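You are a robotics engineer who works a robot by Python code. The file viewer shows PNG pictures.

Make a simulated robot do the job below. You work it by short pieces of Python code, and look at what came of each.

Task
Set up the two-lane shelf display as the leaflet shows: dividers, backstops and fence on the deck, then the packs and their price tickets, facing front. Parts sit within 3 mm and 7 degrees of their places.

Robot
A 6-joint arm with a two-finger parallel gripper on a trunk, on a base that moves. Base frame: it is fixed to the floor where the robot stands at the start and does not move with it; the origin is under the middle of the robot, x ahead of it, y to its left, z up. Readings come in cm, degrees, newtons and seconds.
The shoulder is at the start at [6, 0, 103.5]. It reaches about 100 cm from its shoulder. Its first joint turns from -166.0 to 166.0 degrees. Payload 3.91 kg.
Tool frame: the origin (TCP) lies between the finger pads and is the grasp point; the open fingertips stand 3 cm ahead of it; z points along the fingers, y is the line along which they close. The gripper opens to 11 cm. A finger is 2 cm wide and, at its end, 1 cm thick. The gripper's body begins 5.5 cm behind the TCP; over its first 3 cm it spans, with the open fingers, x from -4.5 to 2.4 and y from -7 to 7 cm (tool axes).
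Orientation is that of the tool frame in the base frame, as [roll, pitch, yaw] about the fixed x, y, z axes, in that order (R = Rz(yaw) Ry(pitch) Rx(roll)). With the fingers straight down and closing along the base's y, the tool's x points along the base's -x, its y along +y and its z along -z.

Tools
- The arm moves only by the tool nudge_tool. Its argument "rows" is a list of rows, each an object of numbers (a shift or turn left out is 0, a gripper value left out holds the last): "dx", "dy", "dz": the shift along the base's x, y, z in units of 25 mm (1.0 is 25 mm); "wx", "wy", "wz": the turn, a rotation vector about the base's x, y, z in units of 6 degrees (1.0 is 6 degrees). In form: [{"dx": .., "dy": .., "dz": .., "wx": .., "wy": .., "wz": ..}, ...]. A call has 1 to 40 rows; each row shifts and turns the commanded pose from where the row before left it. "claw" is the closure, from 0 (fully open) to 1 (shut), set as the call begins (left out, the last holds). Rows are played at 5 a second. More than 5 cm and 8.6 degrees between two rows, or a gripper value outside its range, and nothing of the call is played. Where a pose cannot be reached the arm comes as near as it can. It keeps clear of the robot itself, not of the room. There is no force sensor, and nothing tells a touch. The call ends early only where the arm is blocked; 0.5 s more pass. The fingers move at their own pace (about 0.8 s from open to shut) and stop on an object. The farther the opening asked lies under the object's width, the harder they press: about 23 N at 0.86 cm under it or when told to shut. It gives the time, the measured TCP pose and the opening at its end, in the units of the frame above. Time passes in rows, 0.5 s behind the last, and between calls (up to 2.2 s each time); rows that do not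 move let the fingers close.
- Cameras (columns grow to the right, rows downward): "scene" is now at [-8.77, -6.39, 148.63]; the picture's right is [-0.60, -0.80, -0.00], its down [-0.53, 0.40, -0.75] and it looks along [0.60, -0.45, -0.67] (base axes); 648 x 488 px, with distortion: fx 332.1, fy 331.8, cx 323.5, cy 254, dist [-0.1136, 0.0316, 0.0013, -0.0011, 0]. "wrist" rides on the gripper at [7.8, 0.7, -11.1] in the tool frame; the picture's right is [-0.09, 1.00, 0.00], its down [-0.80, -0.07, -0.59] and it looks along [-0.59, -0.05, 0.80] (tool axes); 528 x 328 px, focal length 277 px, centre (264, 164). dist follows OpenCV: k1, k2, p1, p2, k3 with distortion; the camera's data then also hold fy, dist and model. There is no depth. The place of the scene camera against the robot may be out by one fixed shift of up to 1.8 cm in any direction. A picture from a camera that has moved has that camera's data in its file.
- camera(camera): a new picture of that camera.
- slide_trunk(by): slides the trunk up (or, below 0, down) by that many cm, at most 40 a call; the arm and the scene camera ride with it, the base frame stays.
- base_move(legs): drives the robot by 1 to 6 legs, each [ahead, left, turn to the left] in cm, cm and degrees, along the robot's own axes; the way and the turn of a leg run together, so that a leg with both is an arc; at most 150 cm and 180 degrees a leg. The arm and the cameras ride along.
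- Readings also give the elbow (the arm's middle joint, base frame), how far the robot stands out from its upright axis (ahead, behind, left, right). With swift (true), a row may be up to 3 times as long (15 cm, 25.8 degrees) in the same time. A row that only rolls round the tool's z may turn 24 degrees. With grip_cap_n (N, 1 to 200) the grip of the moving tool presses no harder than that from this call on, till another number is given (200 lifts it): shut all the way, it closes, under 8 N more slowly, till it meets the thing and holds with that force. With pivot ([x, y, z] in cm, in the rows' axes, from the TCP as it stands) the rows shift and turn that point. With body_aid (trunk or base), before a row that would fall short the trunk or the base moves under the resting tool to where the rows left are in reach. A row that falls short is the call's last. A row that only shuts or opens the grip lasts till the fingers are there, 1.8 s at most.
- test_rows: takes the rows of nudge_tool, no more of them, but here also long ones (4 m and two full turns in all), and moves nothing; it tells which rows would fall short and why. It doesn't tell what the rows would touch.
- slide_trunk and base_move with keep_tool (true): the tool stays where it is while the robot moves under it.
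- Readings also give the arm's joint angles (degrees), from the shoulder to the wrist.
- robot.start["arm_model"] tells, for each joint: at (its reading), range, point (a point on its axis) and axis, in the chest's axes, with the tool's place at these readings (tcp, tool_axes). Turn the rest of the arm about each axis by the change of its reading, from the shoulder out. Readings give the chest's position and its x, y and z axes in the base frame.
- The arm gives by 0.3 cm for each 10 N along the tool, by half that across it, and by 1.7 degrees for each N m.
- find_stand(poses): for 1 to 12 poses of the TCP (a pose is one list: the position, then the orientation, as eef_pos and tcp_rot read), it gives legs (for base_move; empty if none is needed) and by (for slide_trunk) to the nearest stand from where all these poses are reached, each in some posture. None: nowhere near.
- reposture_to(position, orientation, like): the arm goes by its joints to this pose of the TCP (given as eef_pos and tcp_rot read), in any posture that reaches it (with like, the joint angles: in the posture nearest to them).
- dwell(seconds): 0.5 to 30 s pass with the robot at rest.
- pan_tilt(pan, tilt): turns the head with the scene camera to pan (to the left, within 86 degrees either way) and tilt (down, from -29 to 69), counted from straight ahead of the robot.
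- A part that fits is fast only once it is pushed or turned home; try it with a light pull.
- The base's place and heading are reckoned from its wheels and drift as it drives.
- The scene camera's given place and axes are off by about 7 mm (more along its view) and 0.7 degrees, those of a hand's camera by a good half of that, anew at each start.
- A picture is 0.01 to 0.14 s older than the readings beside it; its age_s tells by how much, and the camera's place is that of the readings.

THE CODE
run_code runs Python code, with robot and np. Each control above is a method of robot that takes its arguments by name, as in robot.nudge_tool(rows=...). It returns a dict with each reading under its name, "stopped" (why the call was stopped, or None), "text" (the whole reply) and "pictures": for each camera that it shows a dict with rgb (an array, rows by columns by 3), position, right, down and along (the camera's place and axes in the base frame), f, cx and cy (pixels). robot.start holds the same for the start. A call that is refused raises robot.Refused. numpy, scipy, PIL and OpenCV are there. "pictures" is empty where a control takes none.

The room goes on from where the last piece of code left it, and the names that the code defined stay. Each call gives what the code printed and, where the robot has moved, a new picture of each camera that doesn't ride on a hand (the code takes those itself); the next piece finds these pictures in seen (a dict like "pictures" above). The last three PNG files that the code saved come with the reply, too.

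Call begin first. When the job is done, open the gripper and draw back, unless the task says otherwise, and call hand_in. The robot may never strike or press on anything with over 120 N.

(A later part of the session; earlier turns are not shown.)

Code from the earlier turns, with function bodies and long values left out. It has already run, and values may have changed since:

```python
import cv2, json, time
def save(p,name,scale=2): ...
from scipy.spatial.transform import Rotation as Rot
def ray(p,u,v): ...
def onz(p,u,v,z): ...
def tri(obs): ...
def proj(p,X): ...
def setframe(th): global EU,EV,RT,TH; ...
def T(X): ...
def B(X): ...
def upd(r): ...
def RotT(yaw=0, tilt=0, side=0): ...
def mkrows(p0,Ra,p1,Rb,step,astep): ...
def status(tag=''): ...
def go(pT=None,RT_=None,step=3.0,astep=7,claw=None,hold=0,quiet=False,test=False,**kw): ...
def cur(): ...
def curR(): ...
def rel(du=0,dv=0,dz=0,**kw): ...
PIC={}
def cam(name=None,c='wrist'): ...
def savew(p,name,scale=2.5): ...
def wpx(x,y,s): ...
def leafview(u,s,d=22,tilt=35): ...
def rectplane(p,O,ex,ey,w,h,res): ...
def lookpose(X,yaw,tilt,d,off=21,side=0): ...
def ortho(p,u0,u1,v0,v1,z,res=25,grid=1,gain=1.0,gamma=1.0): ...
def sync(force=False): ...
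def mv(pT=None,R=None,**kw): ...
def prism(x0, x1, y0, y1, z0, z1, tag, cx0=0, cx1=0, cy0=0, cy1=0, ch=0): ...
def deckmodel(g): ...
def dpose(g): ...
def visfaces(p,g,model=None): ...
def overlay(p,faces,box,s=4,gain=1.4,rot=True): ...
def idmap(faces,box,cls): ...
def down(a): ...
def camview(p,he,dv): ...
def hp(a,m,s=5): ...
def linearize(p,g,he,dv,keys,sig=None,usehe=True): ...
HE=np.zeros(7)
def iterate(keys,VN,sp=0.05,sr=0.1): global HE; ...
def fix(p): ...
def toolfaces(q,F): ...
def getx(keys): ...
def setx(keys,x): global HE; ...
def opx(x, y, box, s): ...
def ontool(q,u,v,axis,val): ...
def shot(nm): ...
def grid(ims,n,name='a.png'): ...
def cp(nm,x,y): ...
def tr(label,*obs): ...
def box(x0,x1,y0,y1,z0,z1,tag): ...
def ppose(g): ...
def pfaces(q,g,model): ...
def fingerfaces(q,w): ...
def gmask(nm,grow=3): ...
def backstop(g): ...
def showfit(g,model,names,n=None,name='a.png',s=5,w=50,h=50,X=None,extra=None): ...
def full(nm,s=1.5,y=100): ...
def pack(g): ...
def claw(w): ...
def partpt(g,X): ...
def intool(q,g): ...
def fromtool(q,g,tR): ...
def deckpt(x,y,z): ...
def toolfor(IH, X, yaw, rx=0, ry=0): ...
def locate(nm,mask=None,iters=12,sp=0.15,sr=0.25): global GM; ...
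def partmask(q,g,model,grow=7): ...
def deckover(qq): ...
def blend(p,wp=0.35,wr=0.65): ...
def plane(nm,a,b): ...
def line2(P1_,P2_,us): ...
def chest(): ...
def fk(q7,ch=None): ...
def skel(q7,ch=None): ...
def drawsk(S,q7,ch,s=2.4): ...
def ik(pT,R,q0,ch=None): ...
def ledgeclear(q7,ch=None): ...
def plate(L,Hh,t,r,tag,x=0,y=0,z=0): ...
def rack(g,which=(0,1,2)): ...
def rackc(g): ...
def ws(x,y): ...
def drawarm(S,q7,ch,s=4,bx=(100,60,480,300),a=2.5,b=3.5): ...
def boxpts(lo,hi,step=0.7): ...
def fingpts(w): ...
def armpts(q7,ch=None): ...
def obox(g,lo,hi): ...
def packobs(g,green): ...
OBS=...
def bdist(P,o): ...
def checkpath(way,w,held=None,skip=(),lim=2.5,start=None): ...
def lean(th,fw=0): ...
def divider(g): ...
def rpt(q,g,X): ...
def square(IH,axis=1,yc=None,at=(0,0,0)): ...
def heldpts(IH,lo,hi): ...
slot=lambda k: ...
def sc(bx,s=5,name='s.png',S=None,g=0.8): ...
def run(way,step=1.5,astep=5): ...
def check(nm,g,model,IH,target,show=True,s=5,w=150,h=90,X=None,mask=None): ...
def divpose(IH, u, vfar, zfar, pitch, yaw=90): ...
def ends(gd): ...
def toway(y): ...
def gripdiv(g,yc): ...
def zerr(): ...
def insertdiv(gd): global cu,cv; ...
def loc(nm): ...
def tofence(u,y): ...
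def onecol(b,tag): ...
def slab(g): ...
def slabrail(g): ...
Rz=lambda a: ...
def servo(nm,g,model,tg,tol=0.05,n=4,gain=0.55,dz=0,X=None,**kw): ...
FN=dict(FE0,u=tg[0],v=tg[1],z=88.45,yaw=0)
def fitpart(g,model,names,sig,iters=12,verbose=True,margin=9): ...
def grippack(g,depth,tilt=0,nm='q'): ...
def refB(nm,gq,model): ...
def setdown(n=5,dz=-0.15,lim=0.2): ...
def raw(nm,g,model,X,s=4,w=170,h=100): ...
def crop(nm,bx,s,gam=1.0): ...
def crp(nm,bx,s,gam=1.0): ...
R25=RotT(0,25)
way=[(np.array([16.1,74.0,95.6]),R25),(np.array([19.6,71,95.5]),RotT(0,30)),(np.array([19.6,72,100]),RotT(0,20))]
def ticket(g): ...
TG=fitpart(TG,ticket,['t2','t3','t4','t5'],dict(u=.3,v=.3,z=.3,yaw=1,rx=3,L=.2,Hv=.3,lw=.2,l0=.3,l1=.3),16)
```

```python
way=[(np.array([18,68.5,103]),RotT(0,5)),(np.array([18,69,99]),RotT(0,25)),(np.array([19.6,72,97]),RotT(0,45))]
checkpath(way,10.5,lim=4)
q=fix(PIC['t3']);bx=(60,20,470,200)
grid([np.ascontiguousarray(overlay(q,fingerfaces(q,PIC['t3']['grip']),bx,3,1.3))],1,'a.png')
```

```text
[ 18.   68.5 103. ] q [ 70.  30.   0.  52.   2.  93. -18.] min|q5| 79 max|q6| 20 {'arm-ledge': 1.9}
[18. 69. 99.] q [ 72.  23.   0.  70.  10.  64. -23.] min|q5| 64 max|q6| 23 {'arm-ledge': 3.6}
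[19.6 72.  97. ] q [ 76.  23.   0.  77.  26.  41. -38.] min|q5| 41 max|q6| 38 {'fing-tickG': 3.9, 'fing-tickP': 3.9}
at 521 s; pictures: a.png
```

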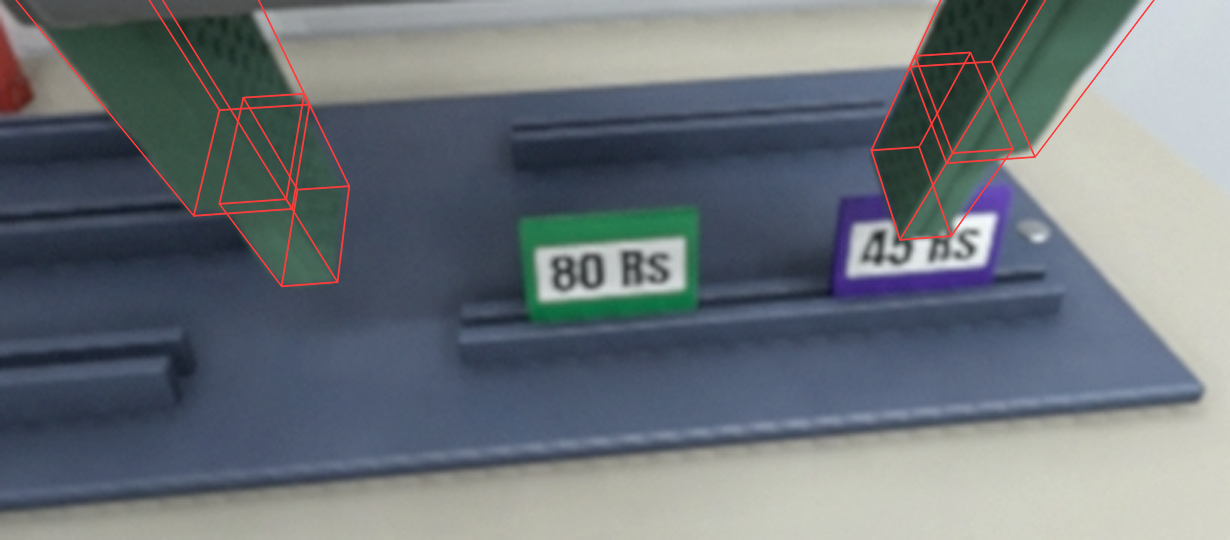

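```python
way=[(np.array([19.6,69,101]),RotT(0,18)),(np.array([19.6,67.3,103]),RotT(0,5))]
run(way,step=1.2);go(hold=2,quiet=True);shot('t6')
run([(np.array([19.6,68,99]),RotT(0,25))],step=1.2);go(hold=2,quiet=True);shot('t7')
run([(np.array([19.6,72,97]),RotT(0,45))],step=1.2);go(hold=2,quiet=True);shot('t8')
run([(np.array([19.6,73.5,95.5]),RotT(0,40))],step=1.2);go(hold=2,quiet=True);shot('t9')
TG0=dict(u=16.0,v=76.75,z=91.8,yaw=0,rx=0,L=3.8,t=0.25,Hv=2.7,lw=1.62,l0=0.59,l1=2.05)
nms=['t2','t3','t4','t5','t6','t7','t8','t9']
TG=fitpart(TG0,ticket,nms,dict(u=.3,v=.3,z=.3,yaw=1,rx=3,L=.2,t=.1,Hv=.01,lw=.2,l0=.3,l1=.3),16)
showfit(TG,ticket,nms[2:],n=3,s=6,w=40,h=28)
nmp=['t1','t4','t5','t6','t7','t8','t9']
TP=fitpart(dict(TG0,u=23.05),ticket,nmp,dict(u=.3,v=.3,z=.3,yaw=1,rx=3,L=.2,t=.1,Hv=.01,lw=.2,l0=.3,l1=.3),16)
showfit(TP,ticket,nmp[1:],n=3,s=6,w=40,h=28,name='b.png')
```

```text
T [ 19.56  67.33 103.23] err [-0.04  0.03  0.21] rot err [ 0.   -0.18  0.04] grip 10.51 q [71.3, 29.3, 0.0, 52.7, 1.5, 93.1, -19.9] t 523.0 
 T [19.6  68.07 98.99] err [ 0.    0.07 -0.01] rot err [0.09 0.17 0.04] grip 10.51 q [74.2, 22.8, 0.0, 69.6, 10.6, 64.7, -25.4] t 525.1 
 T [19.47 71.97 97.01] err [-0.12 -0.03  0.01] rot err [-0.09 -0.    0.06] grip 10.51 q [75.6, 22.8, 0.0, 76.8, 26.1, 41.2, -38.0] t 527.7 
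 T [19.53 73.44 95.49] err [-0.07 -0.06 -0.01] rot err [-0.    0.    0.06] grip 10.51 q [74.0, 26.0, 0.0, 73.7, 20.8, 44.4, -33.0] t 529.2 
res [19.9 22.5 14.3 20.5 20.2 18.  13.9 19.3] u=16.03(0.00) v=76.50(0.02) z=92.04(0.02) yaw=-0.12(0.27) rx=1.50(0.77) L=3.72(0.02) t=0.08(0.04) Hv=2.69(0.01) lw=1.62(0.01) l0=0.74(0.02) l1=2.25(0.01) last 0.6
res [15.2 14.9 20.1 20.1 18.1 16.3 16.3] u=23.02(0.01) v=76.48(0.02) z=92.17(0.02) yaw=-0.30(0.30) rx=4.72(0.43) L=3.72(0.02) t=0.11(0.04) Hv=2.68(0.01) lw=1.62(0.01) l0=0.82(0.02) l1=2.39(0.02) last 2.9
at 530 s; pictures: scene, a.png, b.png
```

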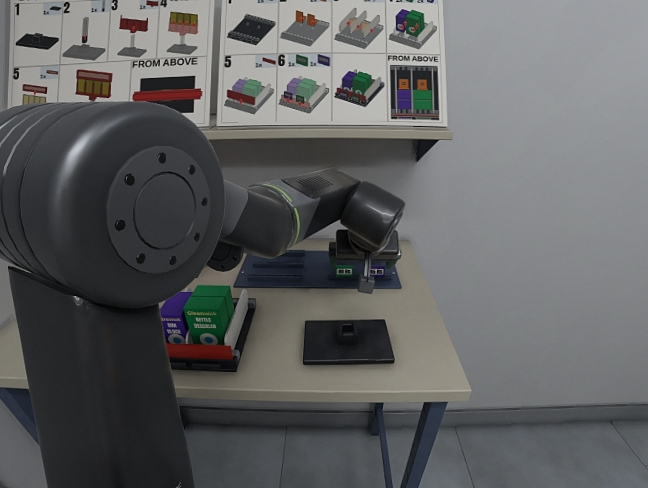

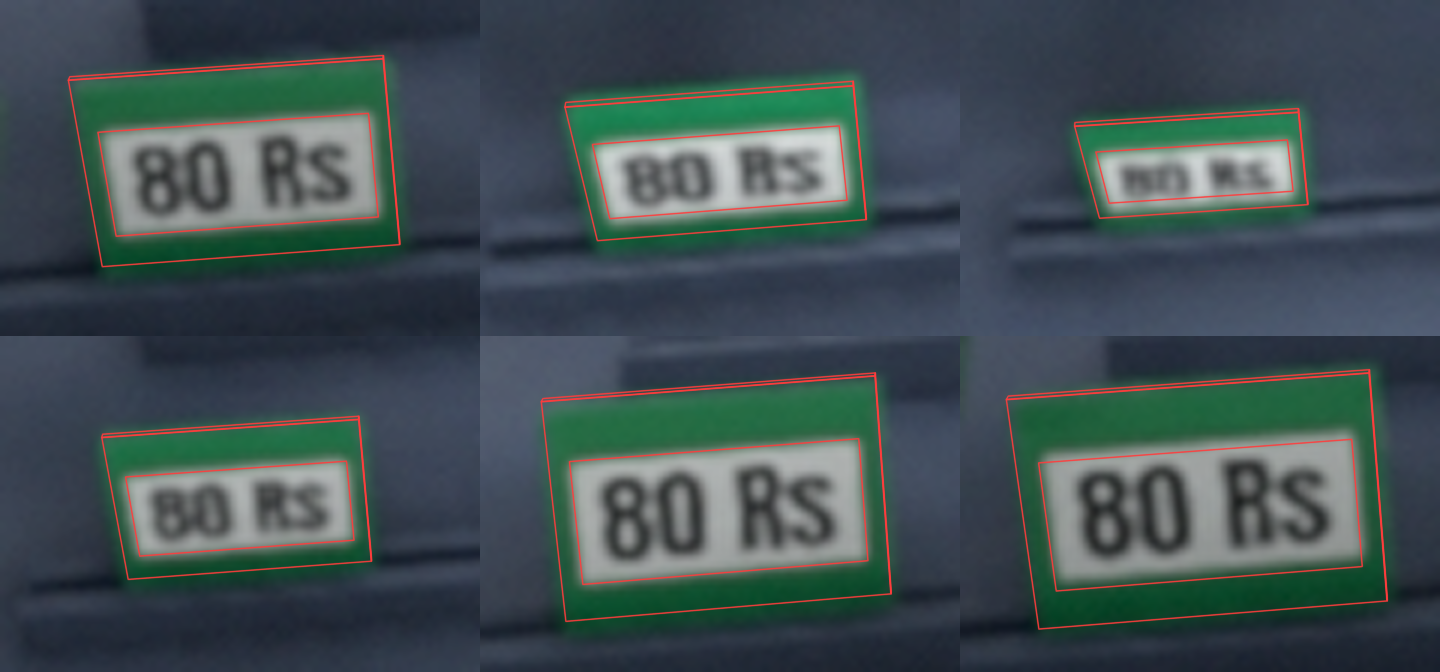

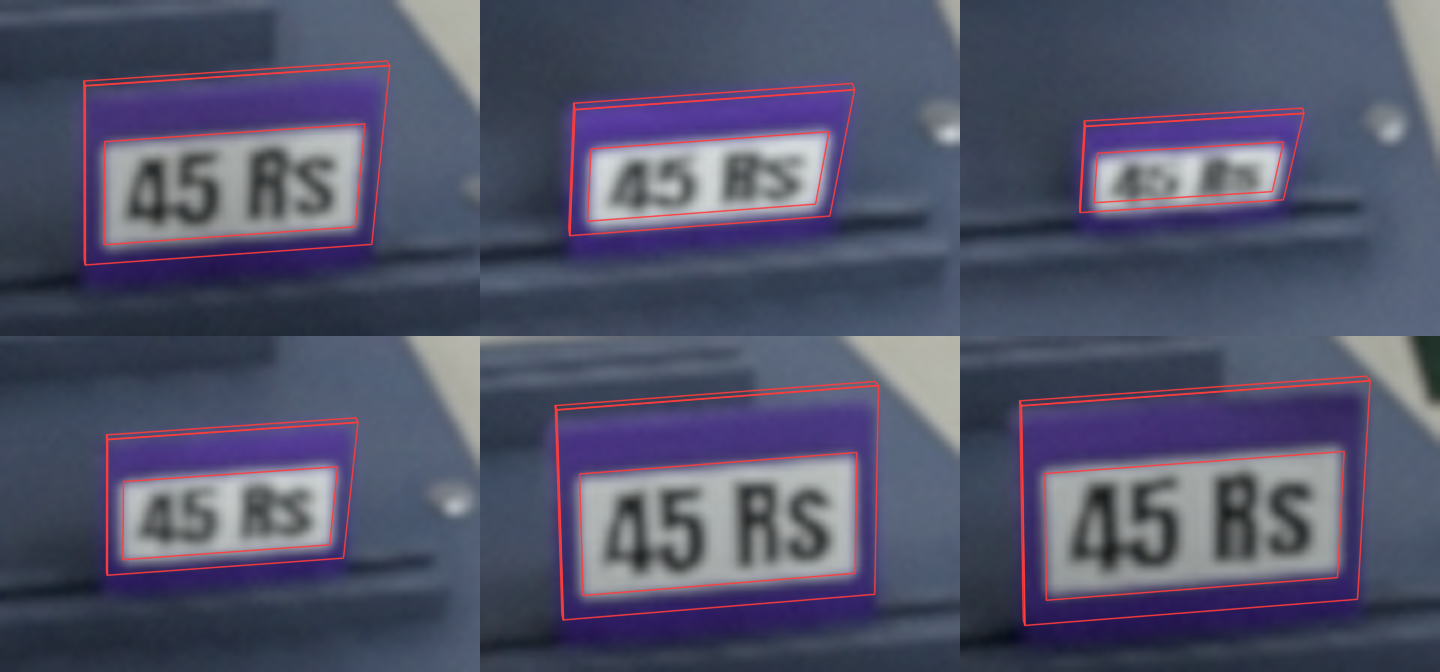

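```python
from scipy.ndimage import map_coordinates
from scipy.optimize import least_squares
def edgefit(im,a,b,sign,rng=4,n=15,t0=.12,t1=.88):
    d=(b-a)/np.linalg.norm(b-a);nn=np.array([-d[1],d[0]]);P=[];s=np.arange(-rng,rng+.01,.2)
    for t in np.linspace(t0,t1,n):
        c=a+t*(b-a);pts=c+s[:,None]*nn;v=map_coordinates(im,[pts[:,1],pts[:,0]],order=3,mode='nearest');g=sign*np.gradient(v);k=np.argmax(g)
        w=np.clip(g-0.5*g[k],0,None)*(np.abs(s-s[k])<1.6);P.append(c+nn*(w@s/w.sum()))
    P=np.array(P)
    for it in range(2):
        m=P.mean(0);n_=np.linalg.svd(P-m)[2][1];r=(P-m)@n_;P=P[np.abs(r)<=max(2*r.std(),.1)]
    return np.r_[n_,-n_@m]
def quadfit(im,C,rng=3.5):
    for it in range(2):
        L=[]
        for i in range(4):
            a,b=C[i],C[(i+1)%4];d=b-a;sg=np.sign(np.array([-d[1],d[0]])@(C.mean(0)-a));L.append(edgefit(im,a,b,sg,rng if it==0 else 2))
        C=np.array([(lambda x:x[:2]/x[2])(np.cross(L[i-1],L[i])) for i in range(4)])
    return C
def labpts(g):
    Rm,t=ppose(g);y=-g['t']/2
    return np.array([[-g['lw'],y,-g['l1']],[g['lw'],y,-g['l1']],[g['lw'],y,-g['l0']],[-g['lw'],y,-g['l0']]])@Rm.T+t
def white(nm): return PIC[nm]['rgb'].astype(float).min(2)
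TG1=dict(TG0,u=16.03,v=76.7,z=91.85,l1=2.1);TP1=dict(TG1,u=23.02)
LO={}
for k,g,ns in[('G',TG1,nms),('P',TP1,nmp+['t3'][:0])]:
    for nm in ns:
        q=fix(PIC[nm]);C0=proj(q,labpts(g));C=quadfit(white(nm),C0);LO[k,nm]=C;print(k,nm,(C-C0).round(1).ravel())
names=sorted({n for k,n in LO})
def res(x):
    r=[];D={n:x[12+6*i:18+6*i] for i,n in enumerate(names)}
    for (k,n),C in LO.items():
        o=0 if k=='G' else 1;g=dict(TG1,u=x[o],v=x[2+o],z=x[4],rx=x[5+o],yaw=x[7+o],lw=x[9],l1=x[10])
        r.append(((proj(camview(PIC[n],HE,D[n]),labpts(g))-C)/0.25).ravel())
    for n in names:r.append(D[n]/np.array(SG))
    r.append(x[5:7]/3);r.append(x[7:9]/1);r.append([x[11]])
    return np.concatenate(r)
```

```text
G t2 [ 1.8 -0.9  1.4 -0.8  1.5 -0.7  2.  -0.8]
G t3 [ 1.3 -1.4  0.5 -1.2  0.7 -1.2  1.3 -1.4]
G t4 [-0.1 -0.  -0.4  0.1 -0.4 -0.  -0.1 -0.1]
G t5 [ 0.2 -1.1 -0.6 -0.9 -0.3 -0.4  0.4 -0.3]
G t6 [ 0.2 -1.7 -0.3 -1.7 -0.5 -0.7  0.5 -0.7]
G t7 [ 0.5 -0.5  0.  -0.4 -0.   0.1  0.8  0. ]
G t8 [ 0.7  0.1  0.   0.2  0.1 -0.1  0.6 -0.2]
G t9 [ 0.1  1.6 -0.3  1.7 -0.3  1.3 -0.   1.2]
P t1 [ 0.2  0.5 -0.4  0.6 -0.4  0.9  0.2  0.8]
P t4 [ 0.3  0.1 -0.   0.1 -0.3  0.3  0.2  0.1]
P t5 [ 0.2 -0.7 -0.7 -0.7 -0.6  0.1  0.   0.1]
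P t6 [ 0.3 -1.6 -0.5 -1.5 -0.5 -0.4  0.4 -0.3]
P t7 [ 0.6 -0.2 -0.3 -0.1  0.   0.5  0.6  0.5]
P t8 [ 0.8  0.1 -0.   0.2 -0.2  0.2  0.4  0.1]
P t9 [ 0.1  1.6 -0.4  1.7 -0.1  1.5  0.4  1.4]
at 530 s; pictures: none, as the robot has not moved
```

```python
for SG in ([.06,.06,.06,.08,.08,.08],[.1,.1,.1,.03,.03,.03]):
    x0=np.r_[16.03,23.02,76.7,76.7,91.85,0,0,0,0,1.62,2.1,0,np.zeros(6*len(names))]
    S=least_squares(res,x0);x=S.x;sd=np.sqrt(np.diag(np.linalg.inv(S.jac.T@S.jac)))
    print(x[:11].round(2),'\n',sd[:11].round(2),S.cost,len(S.fun))
    print(x[12:].reshape(-1,6).round(2))
DV={n:x[12+6*i:18+6*i] for i,n in enumerate(names)}
TG=dict(TG1,u=x[0],v=x[2],z=x[4],rx=x[5],yaw=x[7],lw=x[9],l1=x[10]);TP=dict(TG,u=x[1],v=x[3],rx=x[6],yaw=x[8])
ims=[]
for g in (TG,TP):
  for nm in ['t5','t6','t9']:
    q=camview(PIC[nm],HE,DV[nm]);F=pfaces(q,g,ticket);c=F[0][1].mean(0).astype(int)
    ims.append(np.ascontiguousarray(overlay(q,F,(c[0]-40,c[1]-32,c[0]+40,c[1]+32),6,1.5)))
grid(ims,3,'a.png')
```

```text
[16.   23.01 76.77 76.82 91.8  -2.6  -3.72  0.08 -0.06  1.65  2.07] 
 [0.02 0.03 0.09 0.09 0.06 0.77 0.79 0.19 0.21 0.01 0.01] 37.68185395974534 179
[[ 0.    0.03 -0.04  0.01  0.    0.  ]
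 [-0.07 -0.06  0.04 -0.01  0.01 -0.02]
 [-0.01 -0.04  0.06 -0.   -0.   -0.01]
 [-0.02  0.07  0.02  0.01  0.01  0.01]
 [ 0.05 -0.02 -0.   -0.01 -0.03  0.  ]
 [ 0.07 -0.06  0.03 -0.05 -0.05  0.01]
 [ 0.   -0.01 -0.02  0.01 -0.02 -0.02]
 [-0.    0.01 -0.01  0.    0.03  0.01]
 [-0.02  0.08 -0.08  0.03  0.02  0.02]]
[16.   23.02 76.79 76.84 91.79 -2.64 -3.72  0.08 -0.06  1.65  2.07] 
 [0.04 0.05 0.13 0.13 0.1  0.77 0.79 0.19 0.21 0.01 0.02] 33.1404541676465 179
[[-0.    0.03 -0.04  0.    0.   -0.  ]
 [-0.09 -0.04  0.06 -0.    0.   -0.  ]
 [-0.02 -0.03  0.07  0.   -0.   -0.  ]
 [-0.02  0.08  0.02  0.    0.    0.  ]
 [ 0.06 -0.03 -0.01 -0.   -0.   -0.  ]
 [ 0.09 -0.09  0.03 -0.   -0.    0.  ]
 [ 0.01 -0.02 -0.02  0.   -0.   -0.  ]
 [-0.01  0.01 -0.02 -0.    0.    0.  ]
 [-0.02  0.08 -0.09  0.    0.    0.  ]]
at 530 s; pictures: a.png
```

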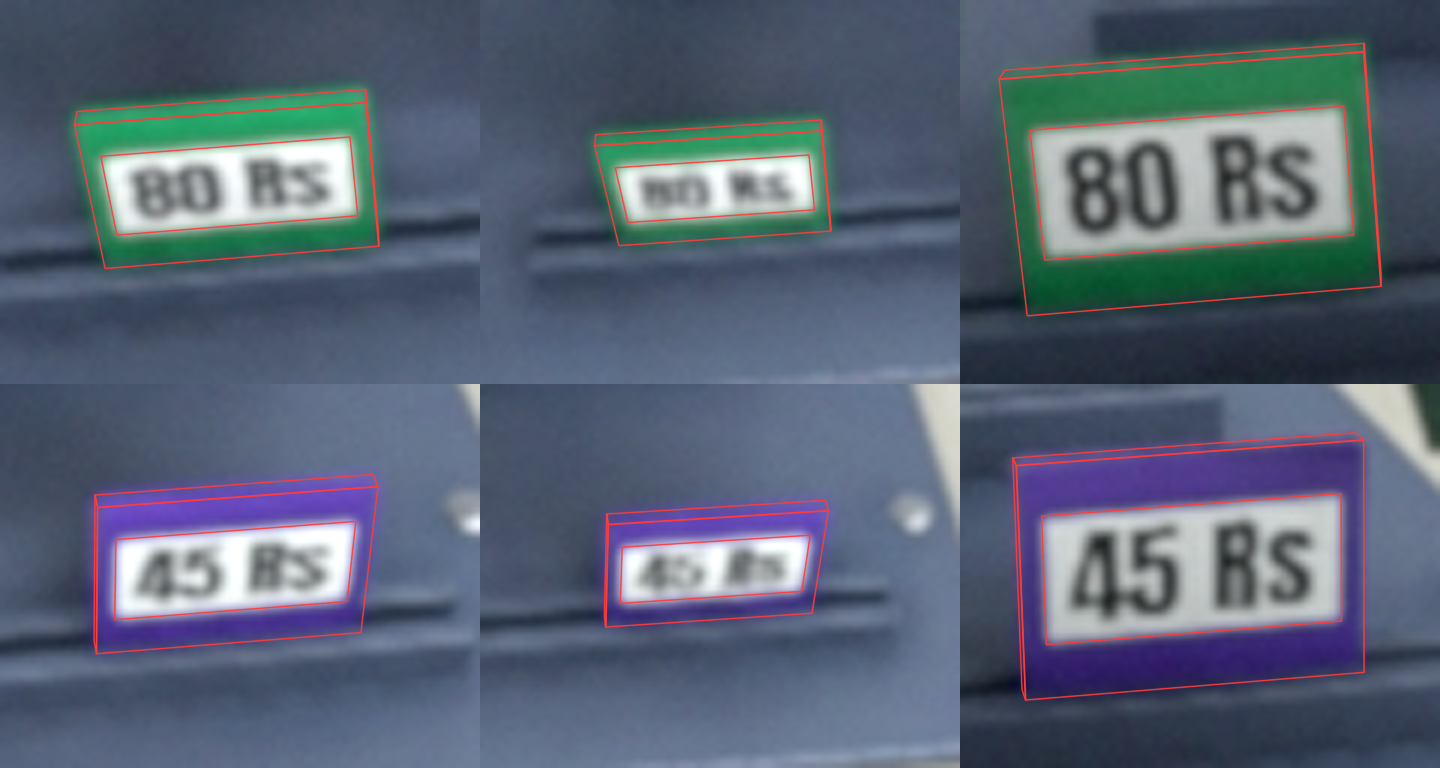

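```python
fc=R25@np.array([-1,0,3]);yv=R25@np.array([0,1,0]);print(fc,yv)
PG=np.array([16.0,77.12,90.45])-fc-0.08*yv
way=[(PG+[0,-2,4],R25),(PG+[0,0,2.6],R25),(PG,R25)]
checkpath(way,5.5,lim=3)
run(way[:1],step=1.2);go(claw=claw(5.5),hold=5,quiet=True)
run(way[1:2],step=0.8);run(way[2:],step=0.5);go(hold=2)
def labfit(nm,g,keys=dict(u=.3,v=.1,z=.1,rx=2,yaw=1,ry=1),rng=3.5,verbose=True):
    q=fix(PIC[nm]);C=quadfit(white(nm),proj(q,labpts(g)),rng);ks=list(keys);g=dict(g);g.setdefault('ry',0)
    def f(x):
        gg=dict(g,**{k:g[k]+d for k,d in zip(ks,x)});return np.r_[((proj(q,labpts(gg))-C)/0.2).ravel(),x/np.array([keys[k] for k in ks])]
    S=least_squares(f,np.zeros(len(ks)));g2=dict(g,**{k:float(g[k]+d) for k,d in zip(ks,S.x)})
    if verbose:print(nm,{k:round(g2[k],2) for k in ks},'cost %.1f'%S.cost)
    return g2
q=shot('ta');g=labfit('ta',TG);print('in tool',rpt(q,g,[0,0,-1.2]))
showfit(g,ticket,['ta'],s=7,w=85,h=60,extra=lambda q:fingerfaces(q,PIC['ta']['grip']))
```

```text
[ 0.    2.17 -2.3 ] [-1.  0.  0.]
[16.08 72.95 96.75] q [ 68.  27.   0.  68.   8.  61. -19.] min|q5| 50 max|q6| 27 {'fing-tickG': 2.2, 'fing-tickP': 2.2}
[16.08 74.95 95.35] q [ 68.  30.   0.  66.   8.  60. -19.] min|q5| 60 max|q6| 19 {'fing-tickG': 1.1, 'fing-tickP': 1.6, 'arm-ledge': 2.9}
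[16.08 74.95 92.75] q [ 68.  31.   0.  68.   8.  57. -19.] min|q5| 57 max|q6| 19 {'fing-table': 1.3, 'fing-tickG': 0.6, 'fing-tickP': 1.4, 'fing-railT': 0.6}
 T [15.89 73.1  96.8 ] err [-0.17  0.14  0.05] rot err [-0.09 -0.17 -0.02] grip 10.51 q [68.1, 27.0, 0.0, 67.9, 7.7, 61.1, -19.1] t 531.1 
 T [16.11 75.06 95.41] err [0.03 0.1  0.06] rot err [-0.09  0.17  0.13] grip 5.52 q [67.6, 29.9, 0.0, 65.8, 8.0, 60.4, -18.8] t 535.9 
 T [15.95 74.97 92.75] err [-0.12  0.02  0.  ] rot err [0.   0.17 0.04] grip 5.52 q [67.6, 30.9, 0.0, 68.5, 8.3, 56.8, -19.4] t 537.6 
 T [15.94 74.98 92.76] err [-0.12  0.03  0.01] rot err [0.   0.17 0.04] grip 5.52 q [67.6, 30.9, 0.0, 68.5, 8.3, 56.8, -19.4] t 538.2 
ta {'u': 15.98, 'v': 76.82, 'z': 91.65, 'rx': -1.0, 'yaw': 0.23, 'ry': -0.09} cost 1.6
in tool [-0.69  0.04  2.87]
at 538 s; pictures: scene, a.png
```

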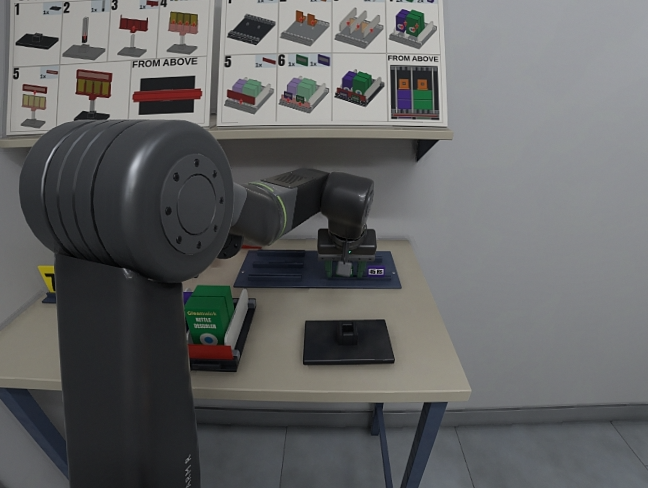

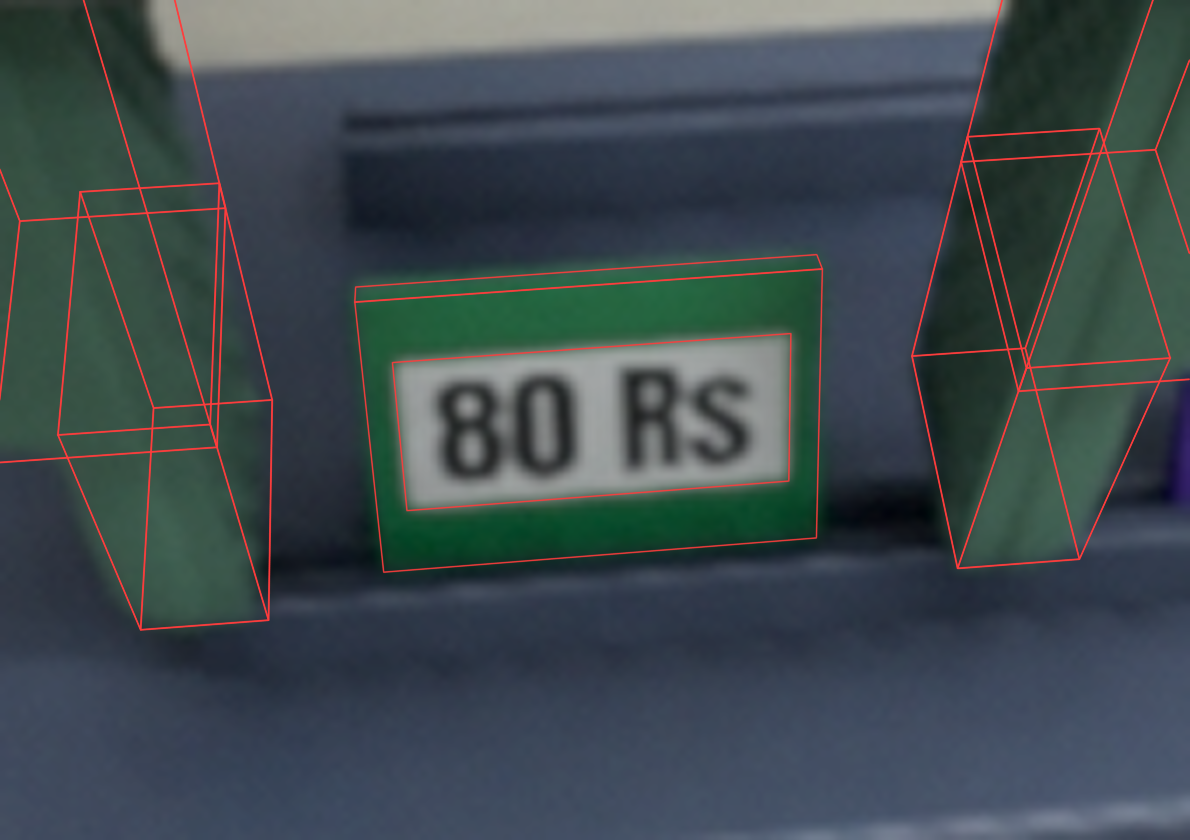

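```python
rel(0,0.07,-0.12,hold=2)
go(claw=1,hold=9,grip_cap_n=12)
q=shot('tb');g=labfit('tb',g);print('in tool',rpt(q,g,[0,0,-1.2]))
showfit(g,ticket,['tb'],s=7,w=85,h=60,extra=lambda q:fingerfaces(q,PIC['tb']['grip']))
```

```text
T [16.16 75.2  92.85] err [0.09 0.18 0.22] rot err [0.   0.17 0.04] grip 5.52 q [67.7, 31.1, 0.0, 68.3, 8.3, 56.8, -19.4] t 538.9 
 T [16.14 75.18 92.87] err [0.07 0.16 0.24] rot err [ 0.1  -0.11  0.22] grip 3.72 q [67.6, 31.0, 0.0, 68.6, 8.0, 56.4, -19.3] t 542.5 
tb {'u': 16.04, 'v': 76.87, 'z': 91.76, 'rx': -0.97, 'yaw': 0.33, 'ry': 0.13} cost 1.1
in tool [-0.66  0.07  2.75]
at 543 s; pictures: scene, a.png
```

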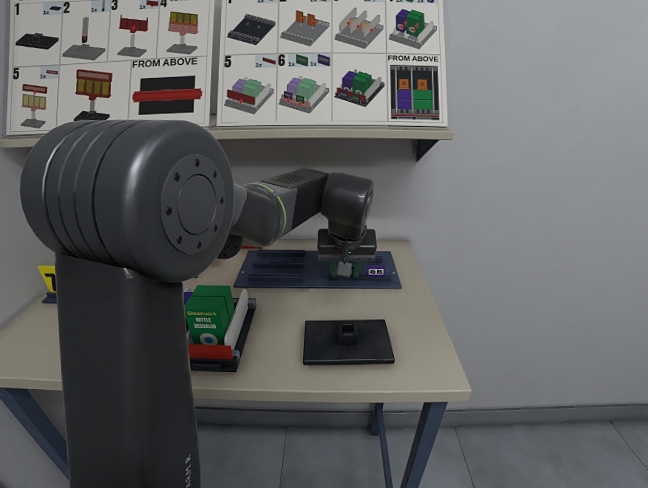

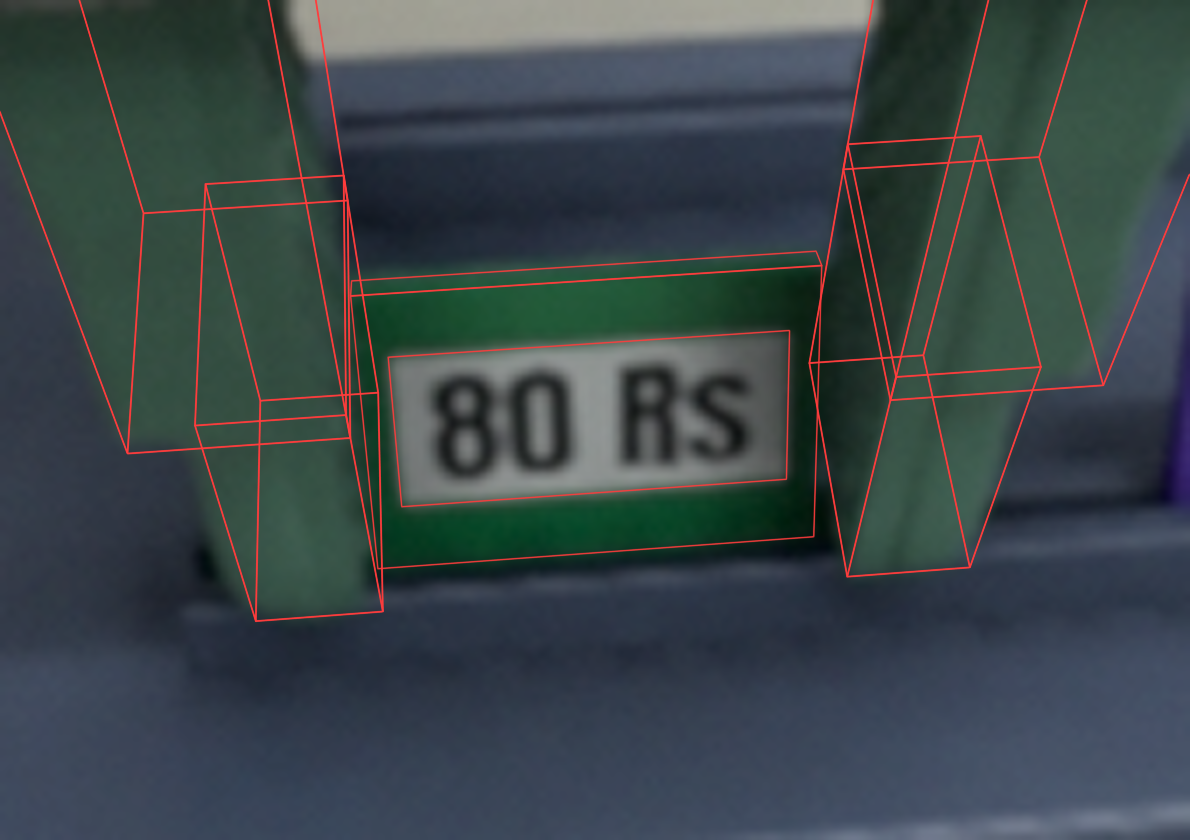

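```python
IH=intool(q,g);TK=dict(g)
rel(dz=0.7,step=0.25,hold=1)
q=shot('tc');g=labfit('tc',fromtool(q,TK,IH));print('in tool',rpt(q,g,[0,0,-1.2]))
rel(dz=1.3,step=0.4,hold=2)
q=shot('td');g=labfit('td',fromtool(q,TK,IH));print('in tool',rpt(q,g,[0,0,-1.2]))
showfit(dict(g,Hv=3.6),ticket,['tc','td'],s=7,w=50,h=45)
```

```text
T [16.04 75.08 93.41] err [-0.03  0.06  0.08] rot err [ 0.1  -0.11  0.22] grip 3.72 q [67.5, 30.7, 0.0, 68.0, 7.9, 57.3, -19.1] t 543.4 
tc {'u': 15.99, 'v': 76.81, 'z': 92.35, 'rx': -0.88, 'yaw': 0.16, 'ry': 0.05} cost 0.2
in tool [-0.65  0.07  2.74]
 T [16.09 74.99 94.61] err [ 0.02 -0.03 -0.02] rot err [ 0.1  -0.11  0.22] grip 3.72 q [67.6, 30.2, 0.0, 66.7, 7.7, 59.1, -18.9] t 544.7 
td {'u': 16.01, 'v': 76.79, 'z': 93.61, 'rx': -0.75, 'yaw': 0.05, 'ry': 0.06} cost 0.2
in tool [-0.67  0.07  2.76]
at 545 s; pictures: scene, a.png
```

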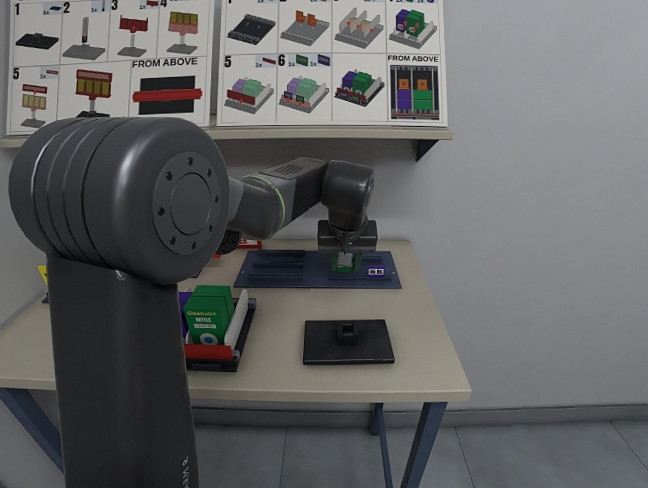

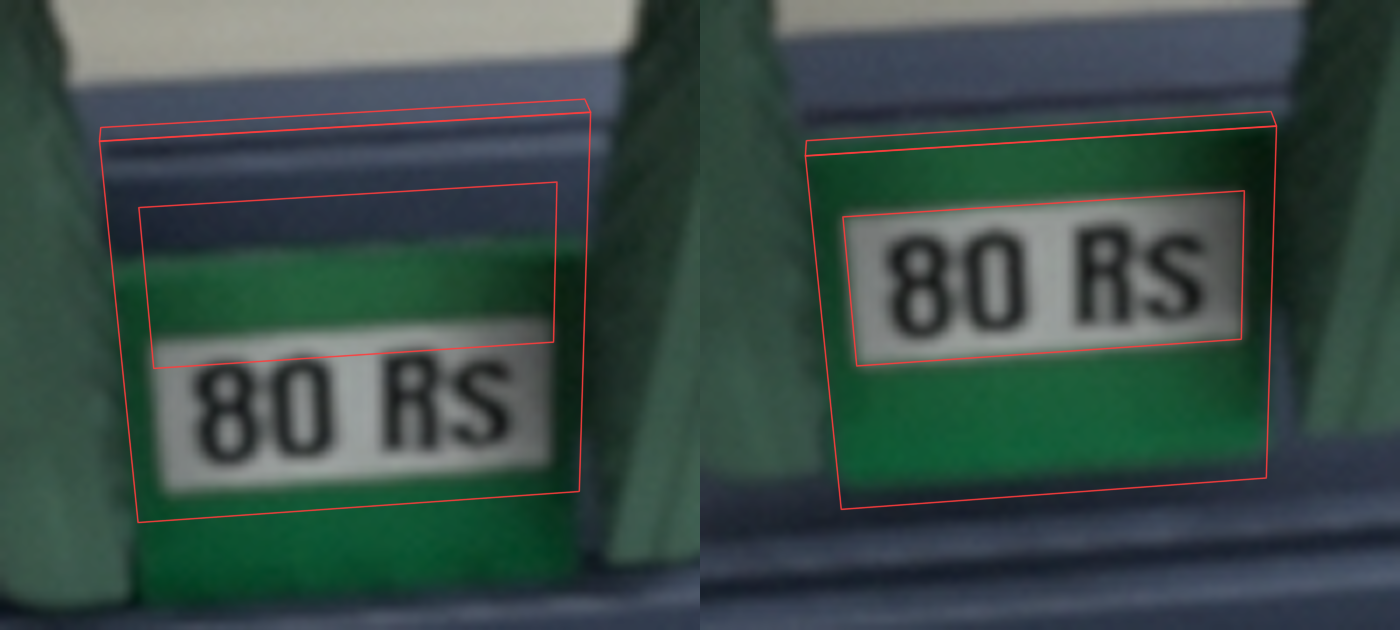

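```python
IH=intool(q,dict(g,rx=-0.7));TK=dict(g,Hv=3.38);OBS.pop('tickG')
IH=square(IH,1,None,(0,0,-1.3)) if False else IH
HP=heldpts(IH,[-1.9,-.15,-3.4],[1.9,.15,0])
PK={'G':np.array([-6.63,50.63]),'P':np.array([-12.25,50.63])}
def tpose(k,dv,zb,du=0,rx=0):
    # bottom edge of the ticket at pocket + (du,dv), height zb
    Rp=Rot.from_euler('x',rx,degrees=True).as_matrix();X=np.r_[PK[k]+[du,dv],zb]+Rp@[0,0,TK['Hv']]
    return toolfor(IH,X,0,rx,0)
w3=tpose('G',-1.0,93.5)
way=[(cur()+[0,-4,3],R25),(np.array([12,58,102]),R25),(np.array([3,47,101]),R25),w3,tpose('G',-0.8,90.8)]
checkpath(way,3.7,HP,lim=3)
print(Rot.from_matrix(w3[1]@R25.T).as_rotvec(degrees=True))
```

```text
[16.07 71.02 97.63] q [ 69.  25.   0.  70.   8.  62. -20.] min|q5| 60 max|q6| 20 {'part-table': 2.7, 'fing-tickP': 2.6, 'part-railT': 1.7}
[ 12.  58. 102.] q [ 69.   6.   0.  85.   8.  66. -20.] min|q5| 62 max|q6| 20 {}
[  3.  47. 101.] q [ 55. -14.   0. 103.   2.  66.  -4.] min|q5| 65 max|q6| 19 {}
[-6.56 47.83 97.87] q [ 29. -14.   0. 111. -11.  60.  26.] min|q5| 60 max|q6| 26 {'part-DR': 2.2, 'part-FN': 1.6, 'fing-DR': 2.6, 'fing-DM': 2.6, 'part-DM': 2.4}
[-6.56 48.03 95.17] q [ 29. -12.   0. 114. -12.  55.  27.] min|q5| 55 max|q6| 27 {'part-combF': 1.1, 'fing-DM': 1.7, 'part-DM': 2.2, 'fing-DR': 1.7, 'part-DR': 2.2, 'fing-FN': 0.9, 'part-FN': 1.1, 'part-table': 2.5, 'fing-combF': 2.9, 'fing-K4': 3.0}
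[ 0.77 -0.11  0.09]
at 545 s; pictures: none, as the robot has not moved
```

```python
run(way[:2],step=1.5);go(hold=2,quiet=True);shot('te')
run(way[2:4],step=1.5);go(hold=2,quiet=True);shot('tf')
run([tpose('G',-0.8,91.3)],step=0.6);go(hold=2);q=shot('tg')
g=labfit('tg',fromtool(q,TK,IH));print('in tool',rpt(q,g,[0,0,-1.2]))
def pocketover(q):
    F=[]
    for k in PK:
        u,v=PK[k];F.append(('p',proj(q,np.array([B([u+a,v+b,89.4]) for a,b in[(-2.03,-.17),(2.03,-.17),(2.03,.17),(-2.03,.17)]]))))
    return F
showfit(g,ticket,['te','tf'],s=7,w=50,h=45,name='b.png')
showfit(g,ticket,['tg'],X=[-7.5,50.6,91],s=7,w=100,h=70,extra=lambda q:pocketover(q)+pfaces(q,FN,slab))
```

```text
T [ 12.    58.01 102.1 ] err [0.   0.   0.09] rot err [ 0.09 -0.25  0.03] grip 3.72 q [69.0, 5.5, 0.0, 85.2, 7.9, 65.4, -19.5] t 548.5 
 T [-6.45 47.86 98.07] err [0.11 0.03 0.18] rot err [-0.15 -0.15 -0.14] grip 3.72 q [29.2, -13.6, 0.0, 110.2, -11.1, 60.1, 25.8] t 554.0 
 T [-6.55 48.17 95.79] err [0.02 0.13 0.11] rot err [ 0.22 -0.23 -0.18] grip 3.72 q [29.2, -12.4, 0.0, 113.5, -11.9, 55.3, 26.9] t 555.9 
 T [-6.54 48.15 95.81] err [0.02 0.11 0.13] rot err [ 0.22 -0.23 -0.18] grip 3.72 q [29.2, -12.5, 0.0, 113.5, -11.9, 55.3, 26.9] t 556.6 
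tg {'u': -6.62, 'v': 49.87, 'z': 94.75, 'rx': -0.18, 'yaw': -0.36, 'ry': -0.25} cost 0.2
in tool [-0.65  0.07  2.74]
at 557 s; pictures: scene, b.png, a.png
```

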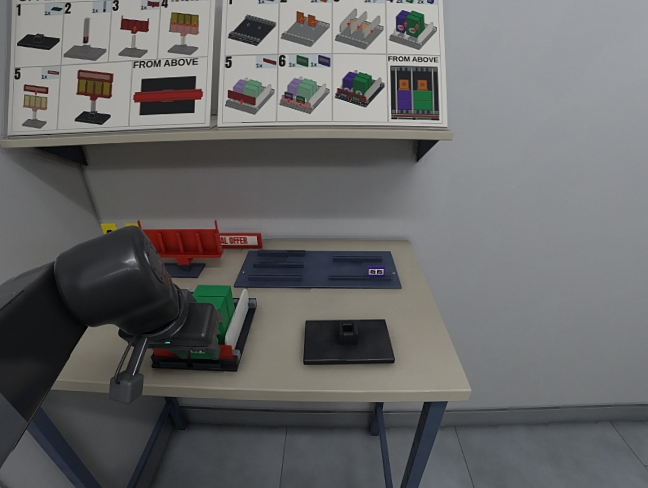

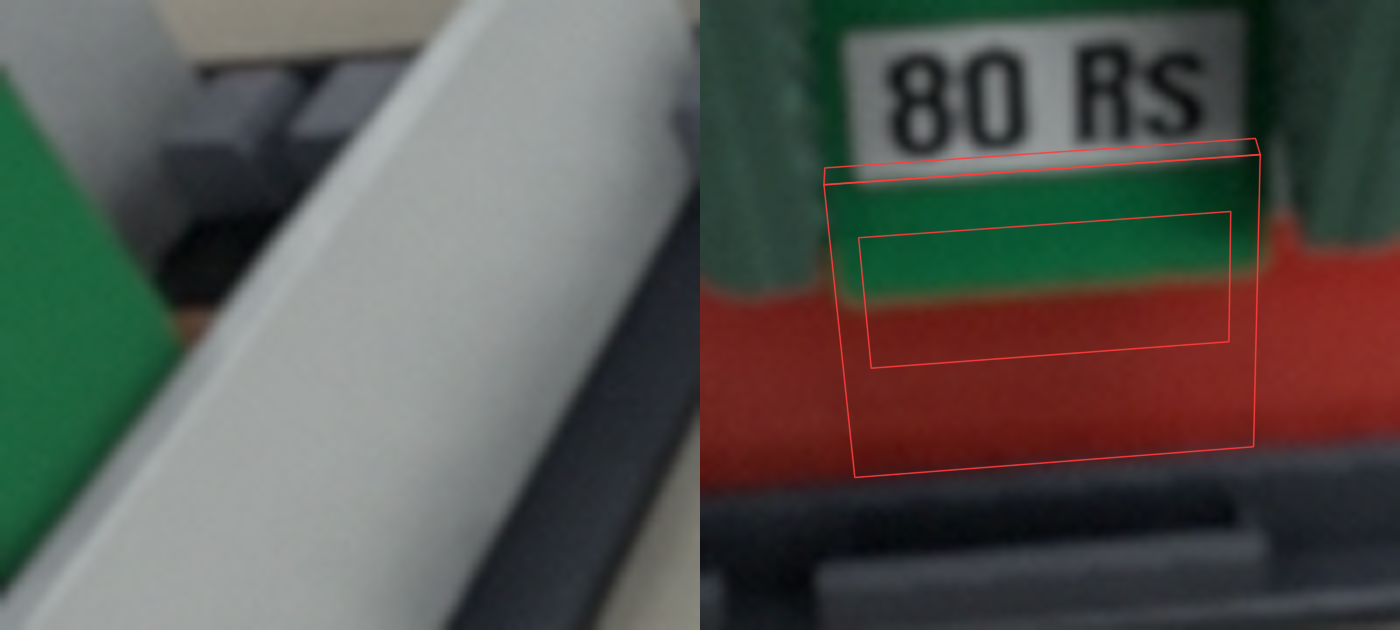

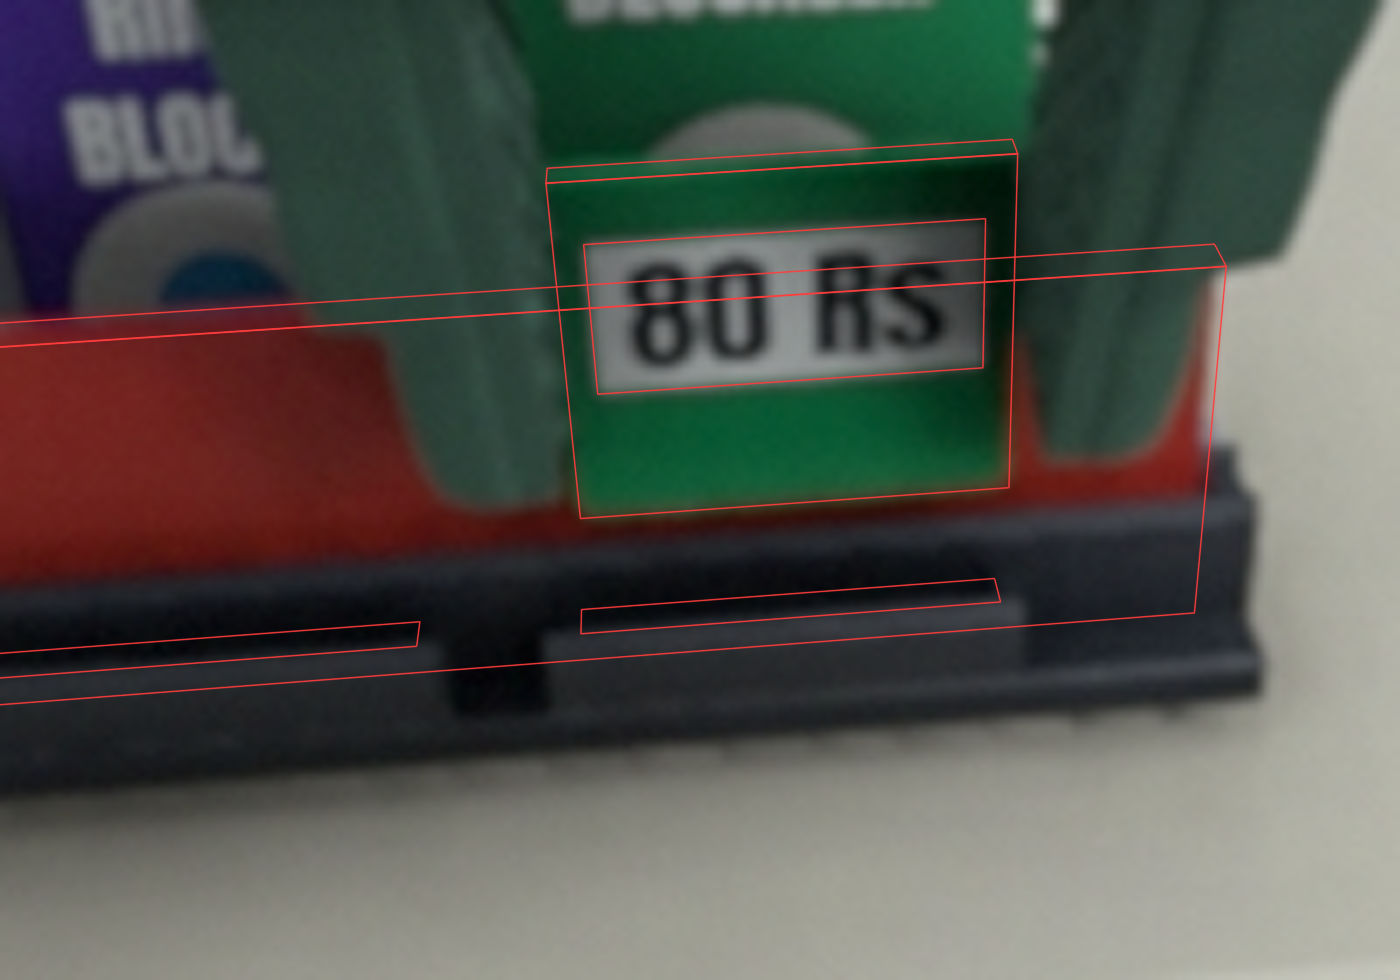

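```python
def bright(nm,X,w=55,h=22,s=12,gain=3.2,q=None):
    q=q or fix(PIC[nm]);c=proj(q,B(X))[0];x0=int(np.clip(c[0]-w,0,528-2*w));y0=int(np.clip(c[1]-h,0,328-2*h));bx=(x0,y0,x0+2*w,y0+2*h);PIC[nm]['box']=(bx,s)
    im=PIC[nm]['rgb'][y0:y0+2*h,x0:x0+2*w].astype(float)
    return np.ascontiguousarray(cv2.resize(np.clip(im*gain,0,255).astype(np.uint8),None,fx=s,fy=s,interpolation=cv2.INTER_CUBIC)[::-1,::-1])
grid([bright(n,[-6.6,50.6,89.4]) for n in ['tf','tg']],1,'a.png')
for n in PIC:
    try:
        q=fix(PIC[n]);c=proj(q,B([-6.6,50.6,89.4]))[0];P=T(q['position'])
        if 30<c[0]<500 and 8<c[1]<195 and np.linalg.norm(P-[-6.6,50.6,89.4])<32 and P[1]>45:print(n,c.round(),P.round(1))
    except Exception as e:pass
```

```text
c2 [362.  62.] [ -2.8  59.6 119.1]
c3 [356.  52.] [ 10.1  56.4 115.6]
c4 [197.  45.] [-16.7  51.3 119.5]
c5 [193. 110.] [-14.3  59.6 119.1]
e0 [221.  74.] [ -9.9  48.1 107.9]
e3 [323.  68.] [ -4.4  54.  108.6]
k4 [153.  95.] [-14.7  60.5 110.7]
k5 [144. 110.] [-14.8  60.3 108.1]
k6 [140. 111.] [-14.7  60.4 107.7]
k7 [137. 114.] [-14.6  60.5 107.3]
k8 [135. 117.] [-14.6  60.4 106.8]
k90 [134. 120.] [-14.7  60.4 106.5]
k91 [133. 121.] [-14.7  60.4 106.4]
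k92 [132. 122.] [-14.7  60.4 106.2]
m0 [160.  87.] [-14.6  60.4 112.5]
n4 [173. 153.] [-20.2  60.6 110.7]
n5 [166. 169.] [-20.1  60.5 108.1]
n6 [163. 176.] [-20.2  60.5 107.4]
n70 [161. 180.] [-20.2  60.5 106.9]
n71 [160. 182.] [-20.2  60.5 106.6]
n72 [160. 182.] [-20.2  60.5 106.6]
m1 [179. 142.] [-20.1  60.5 112.7]
m3 [390.  36.] [  0.8  59.  113.2]
f0 [239.  53.] [ -9.1  49.5 111. ]
f7 [274. 144.] [ -6.4  50.2 113. ]
f8 [280. 146.] [ -6.3  50.7 109.5]
f9 [278. 145.] [ -6.4  50.5 109.2]
f10 [277. 147.] [ -6.4  50.5 107.1]
q6 [182.  32.] [-13.   46.9 111.1]
at 557 s; pictures: a.png
```

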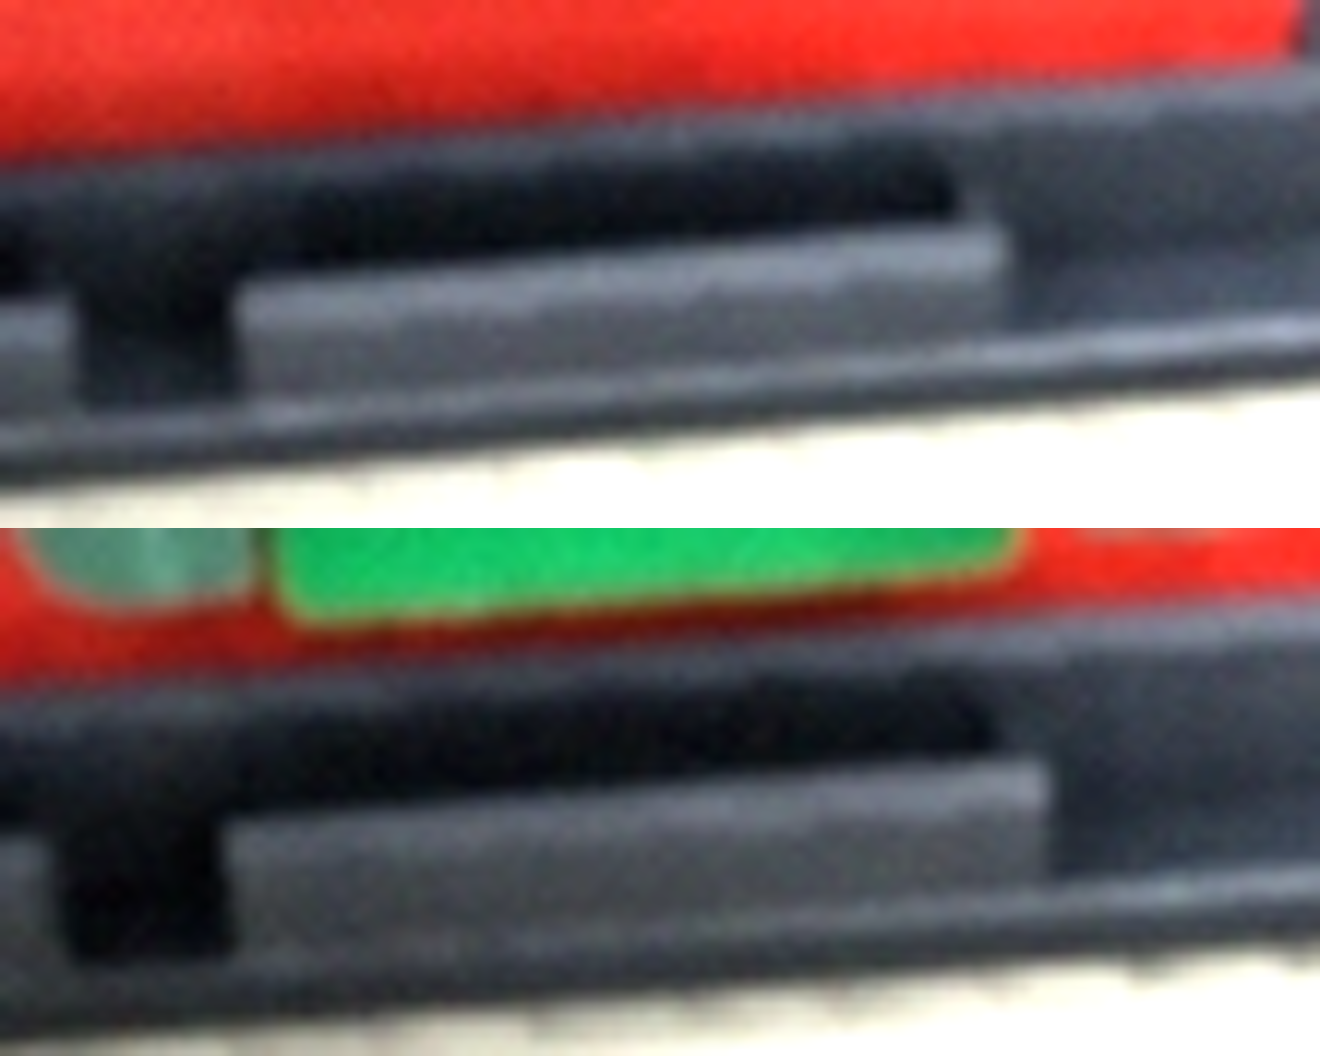

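```python
ims=[]
for n in ['e0','f0','e3','f8','k8','q6']:
    q=fix(PIC[n]);im=ortho(q,-10.5,-2.5,49.3,52.3,89.4,res=85,grid=0.5,gain=2.6);ims.append(im)
grid(ims,2,'a.png')
```

```text
at 557 s; pictures: a.png
```

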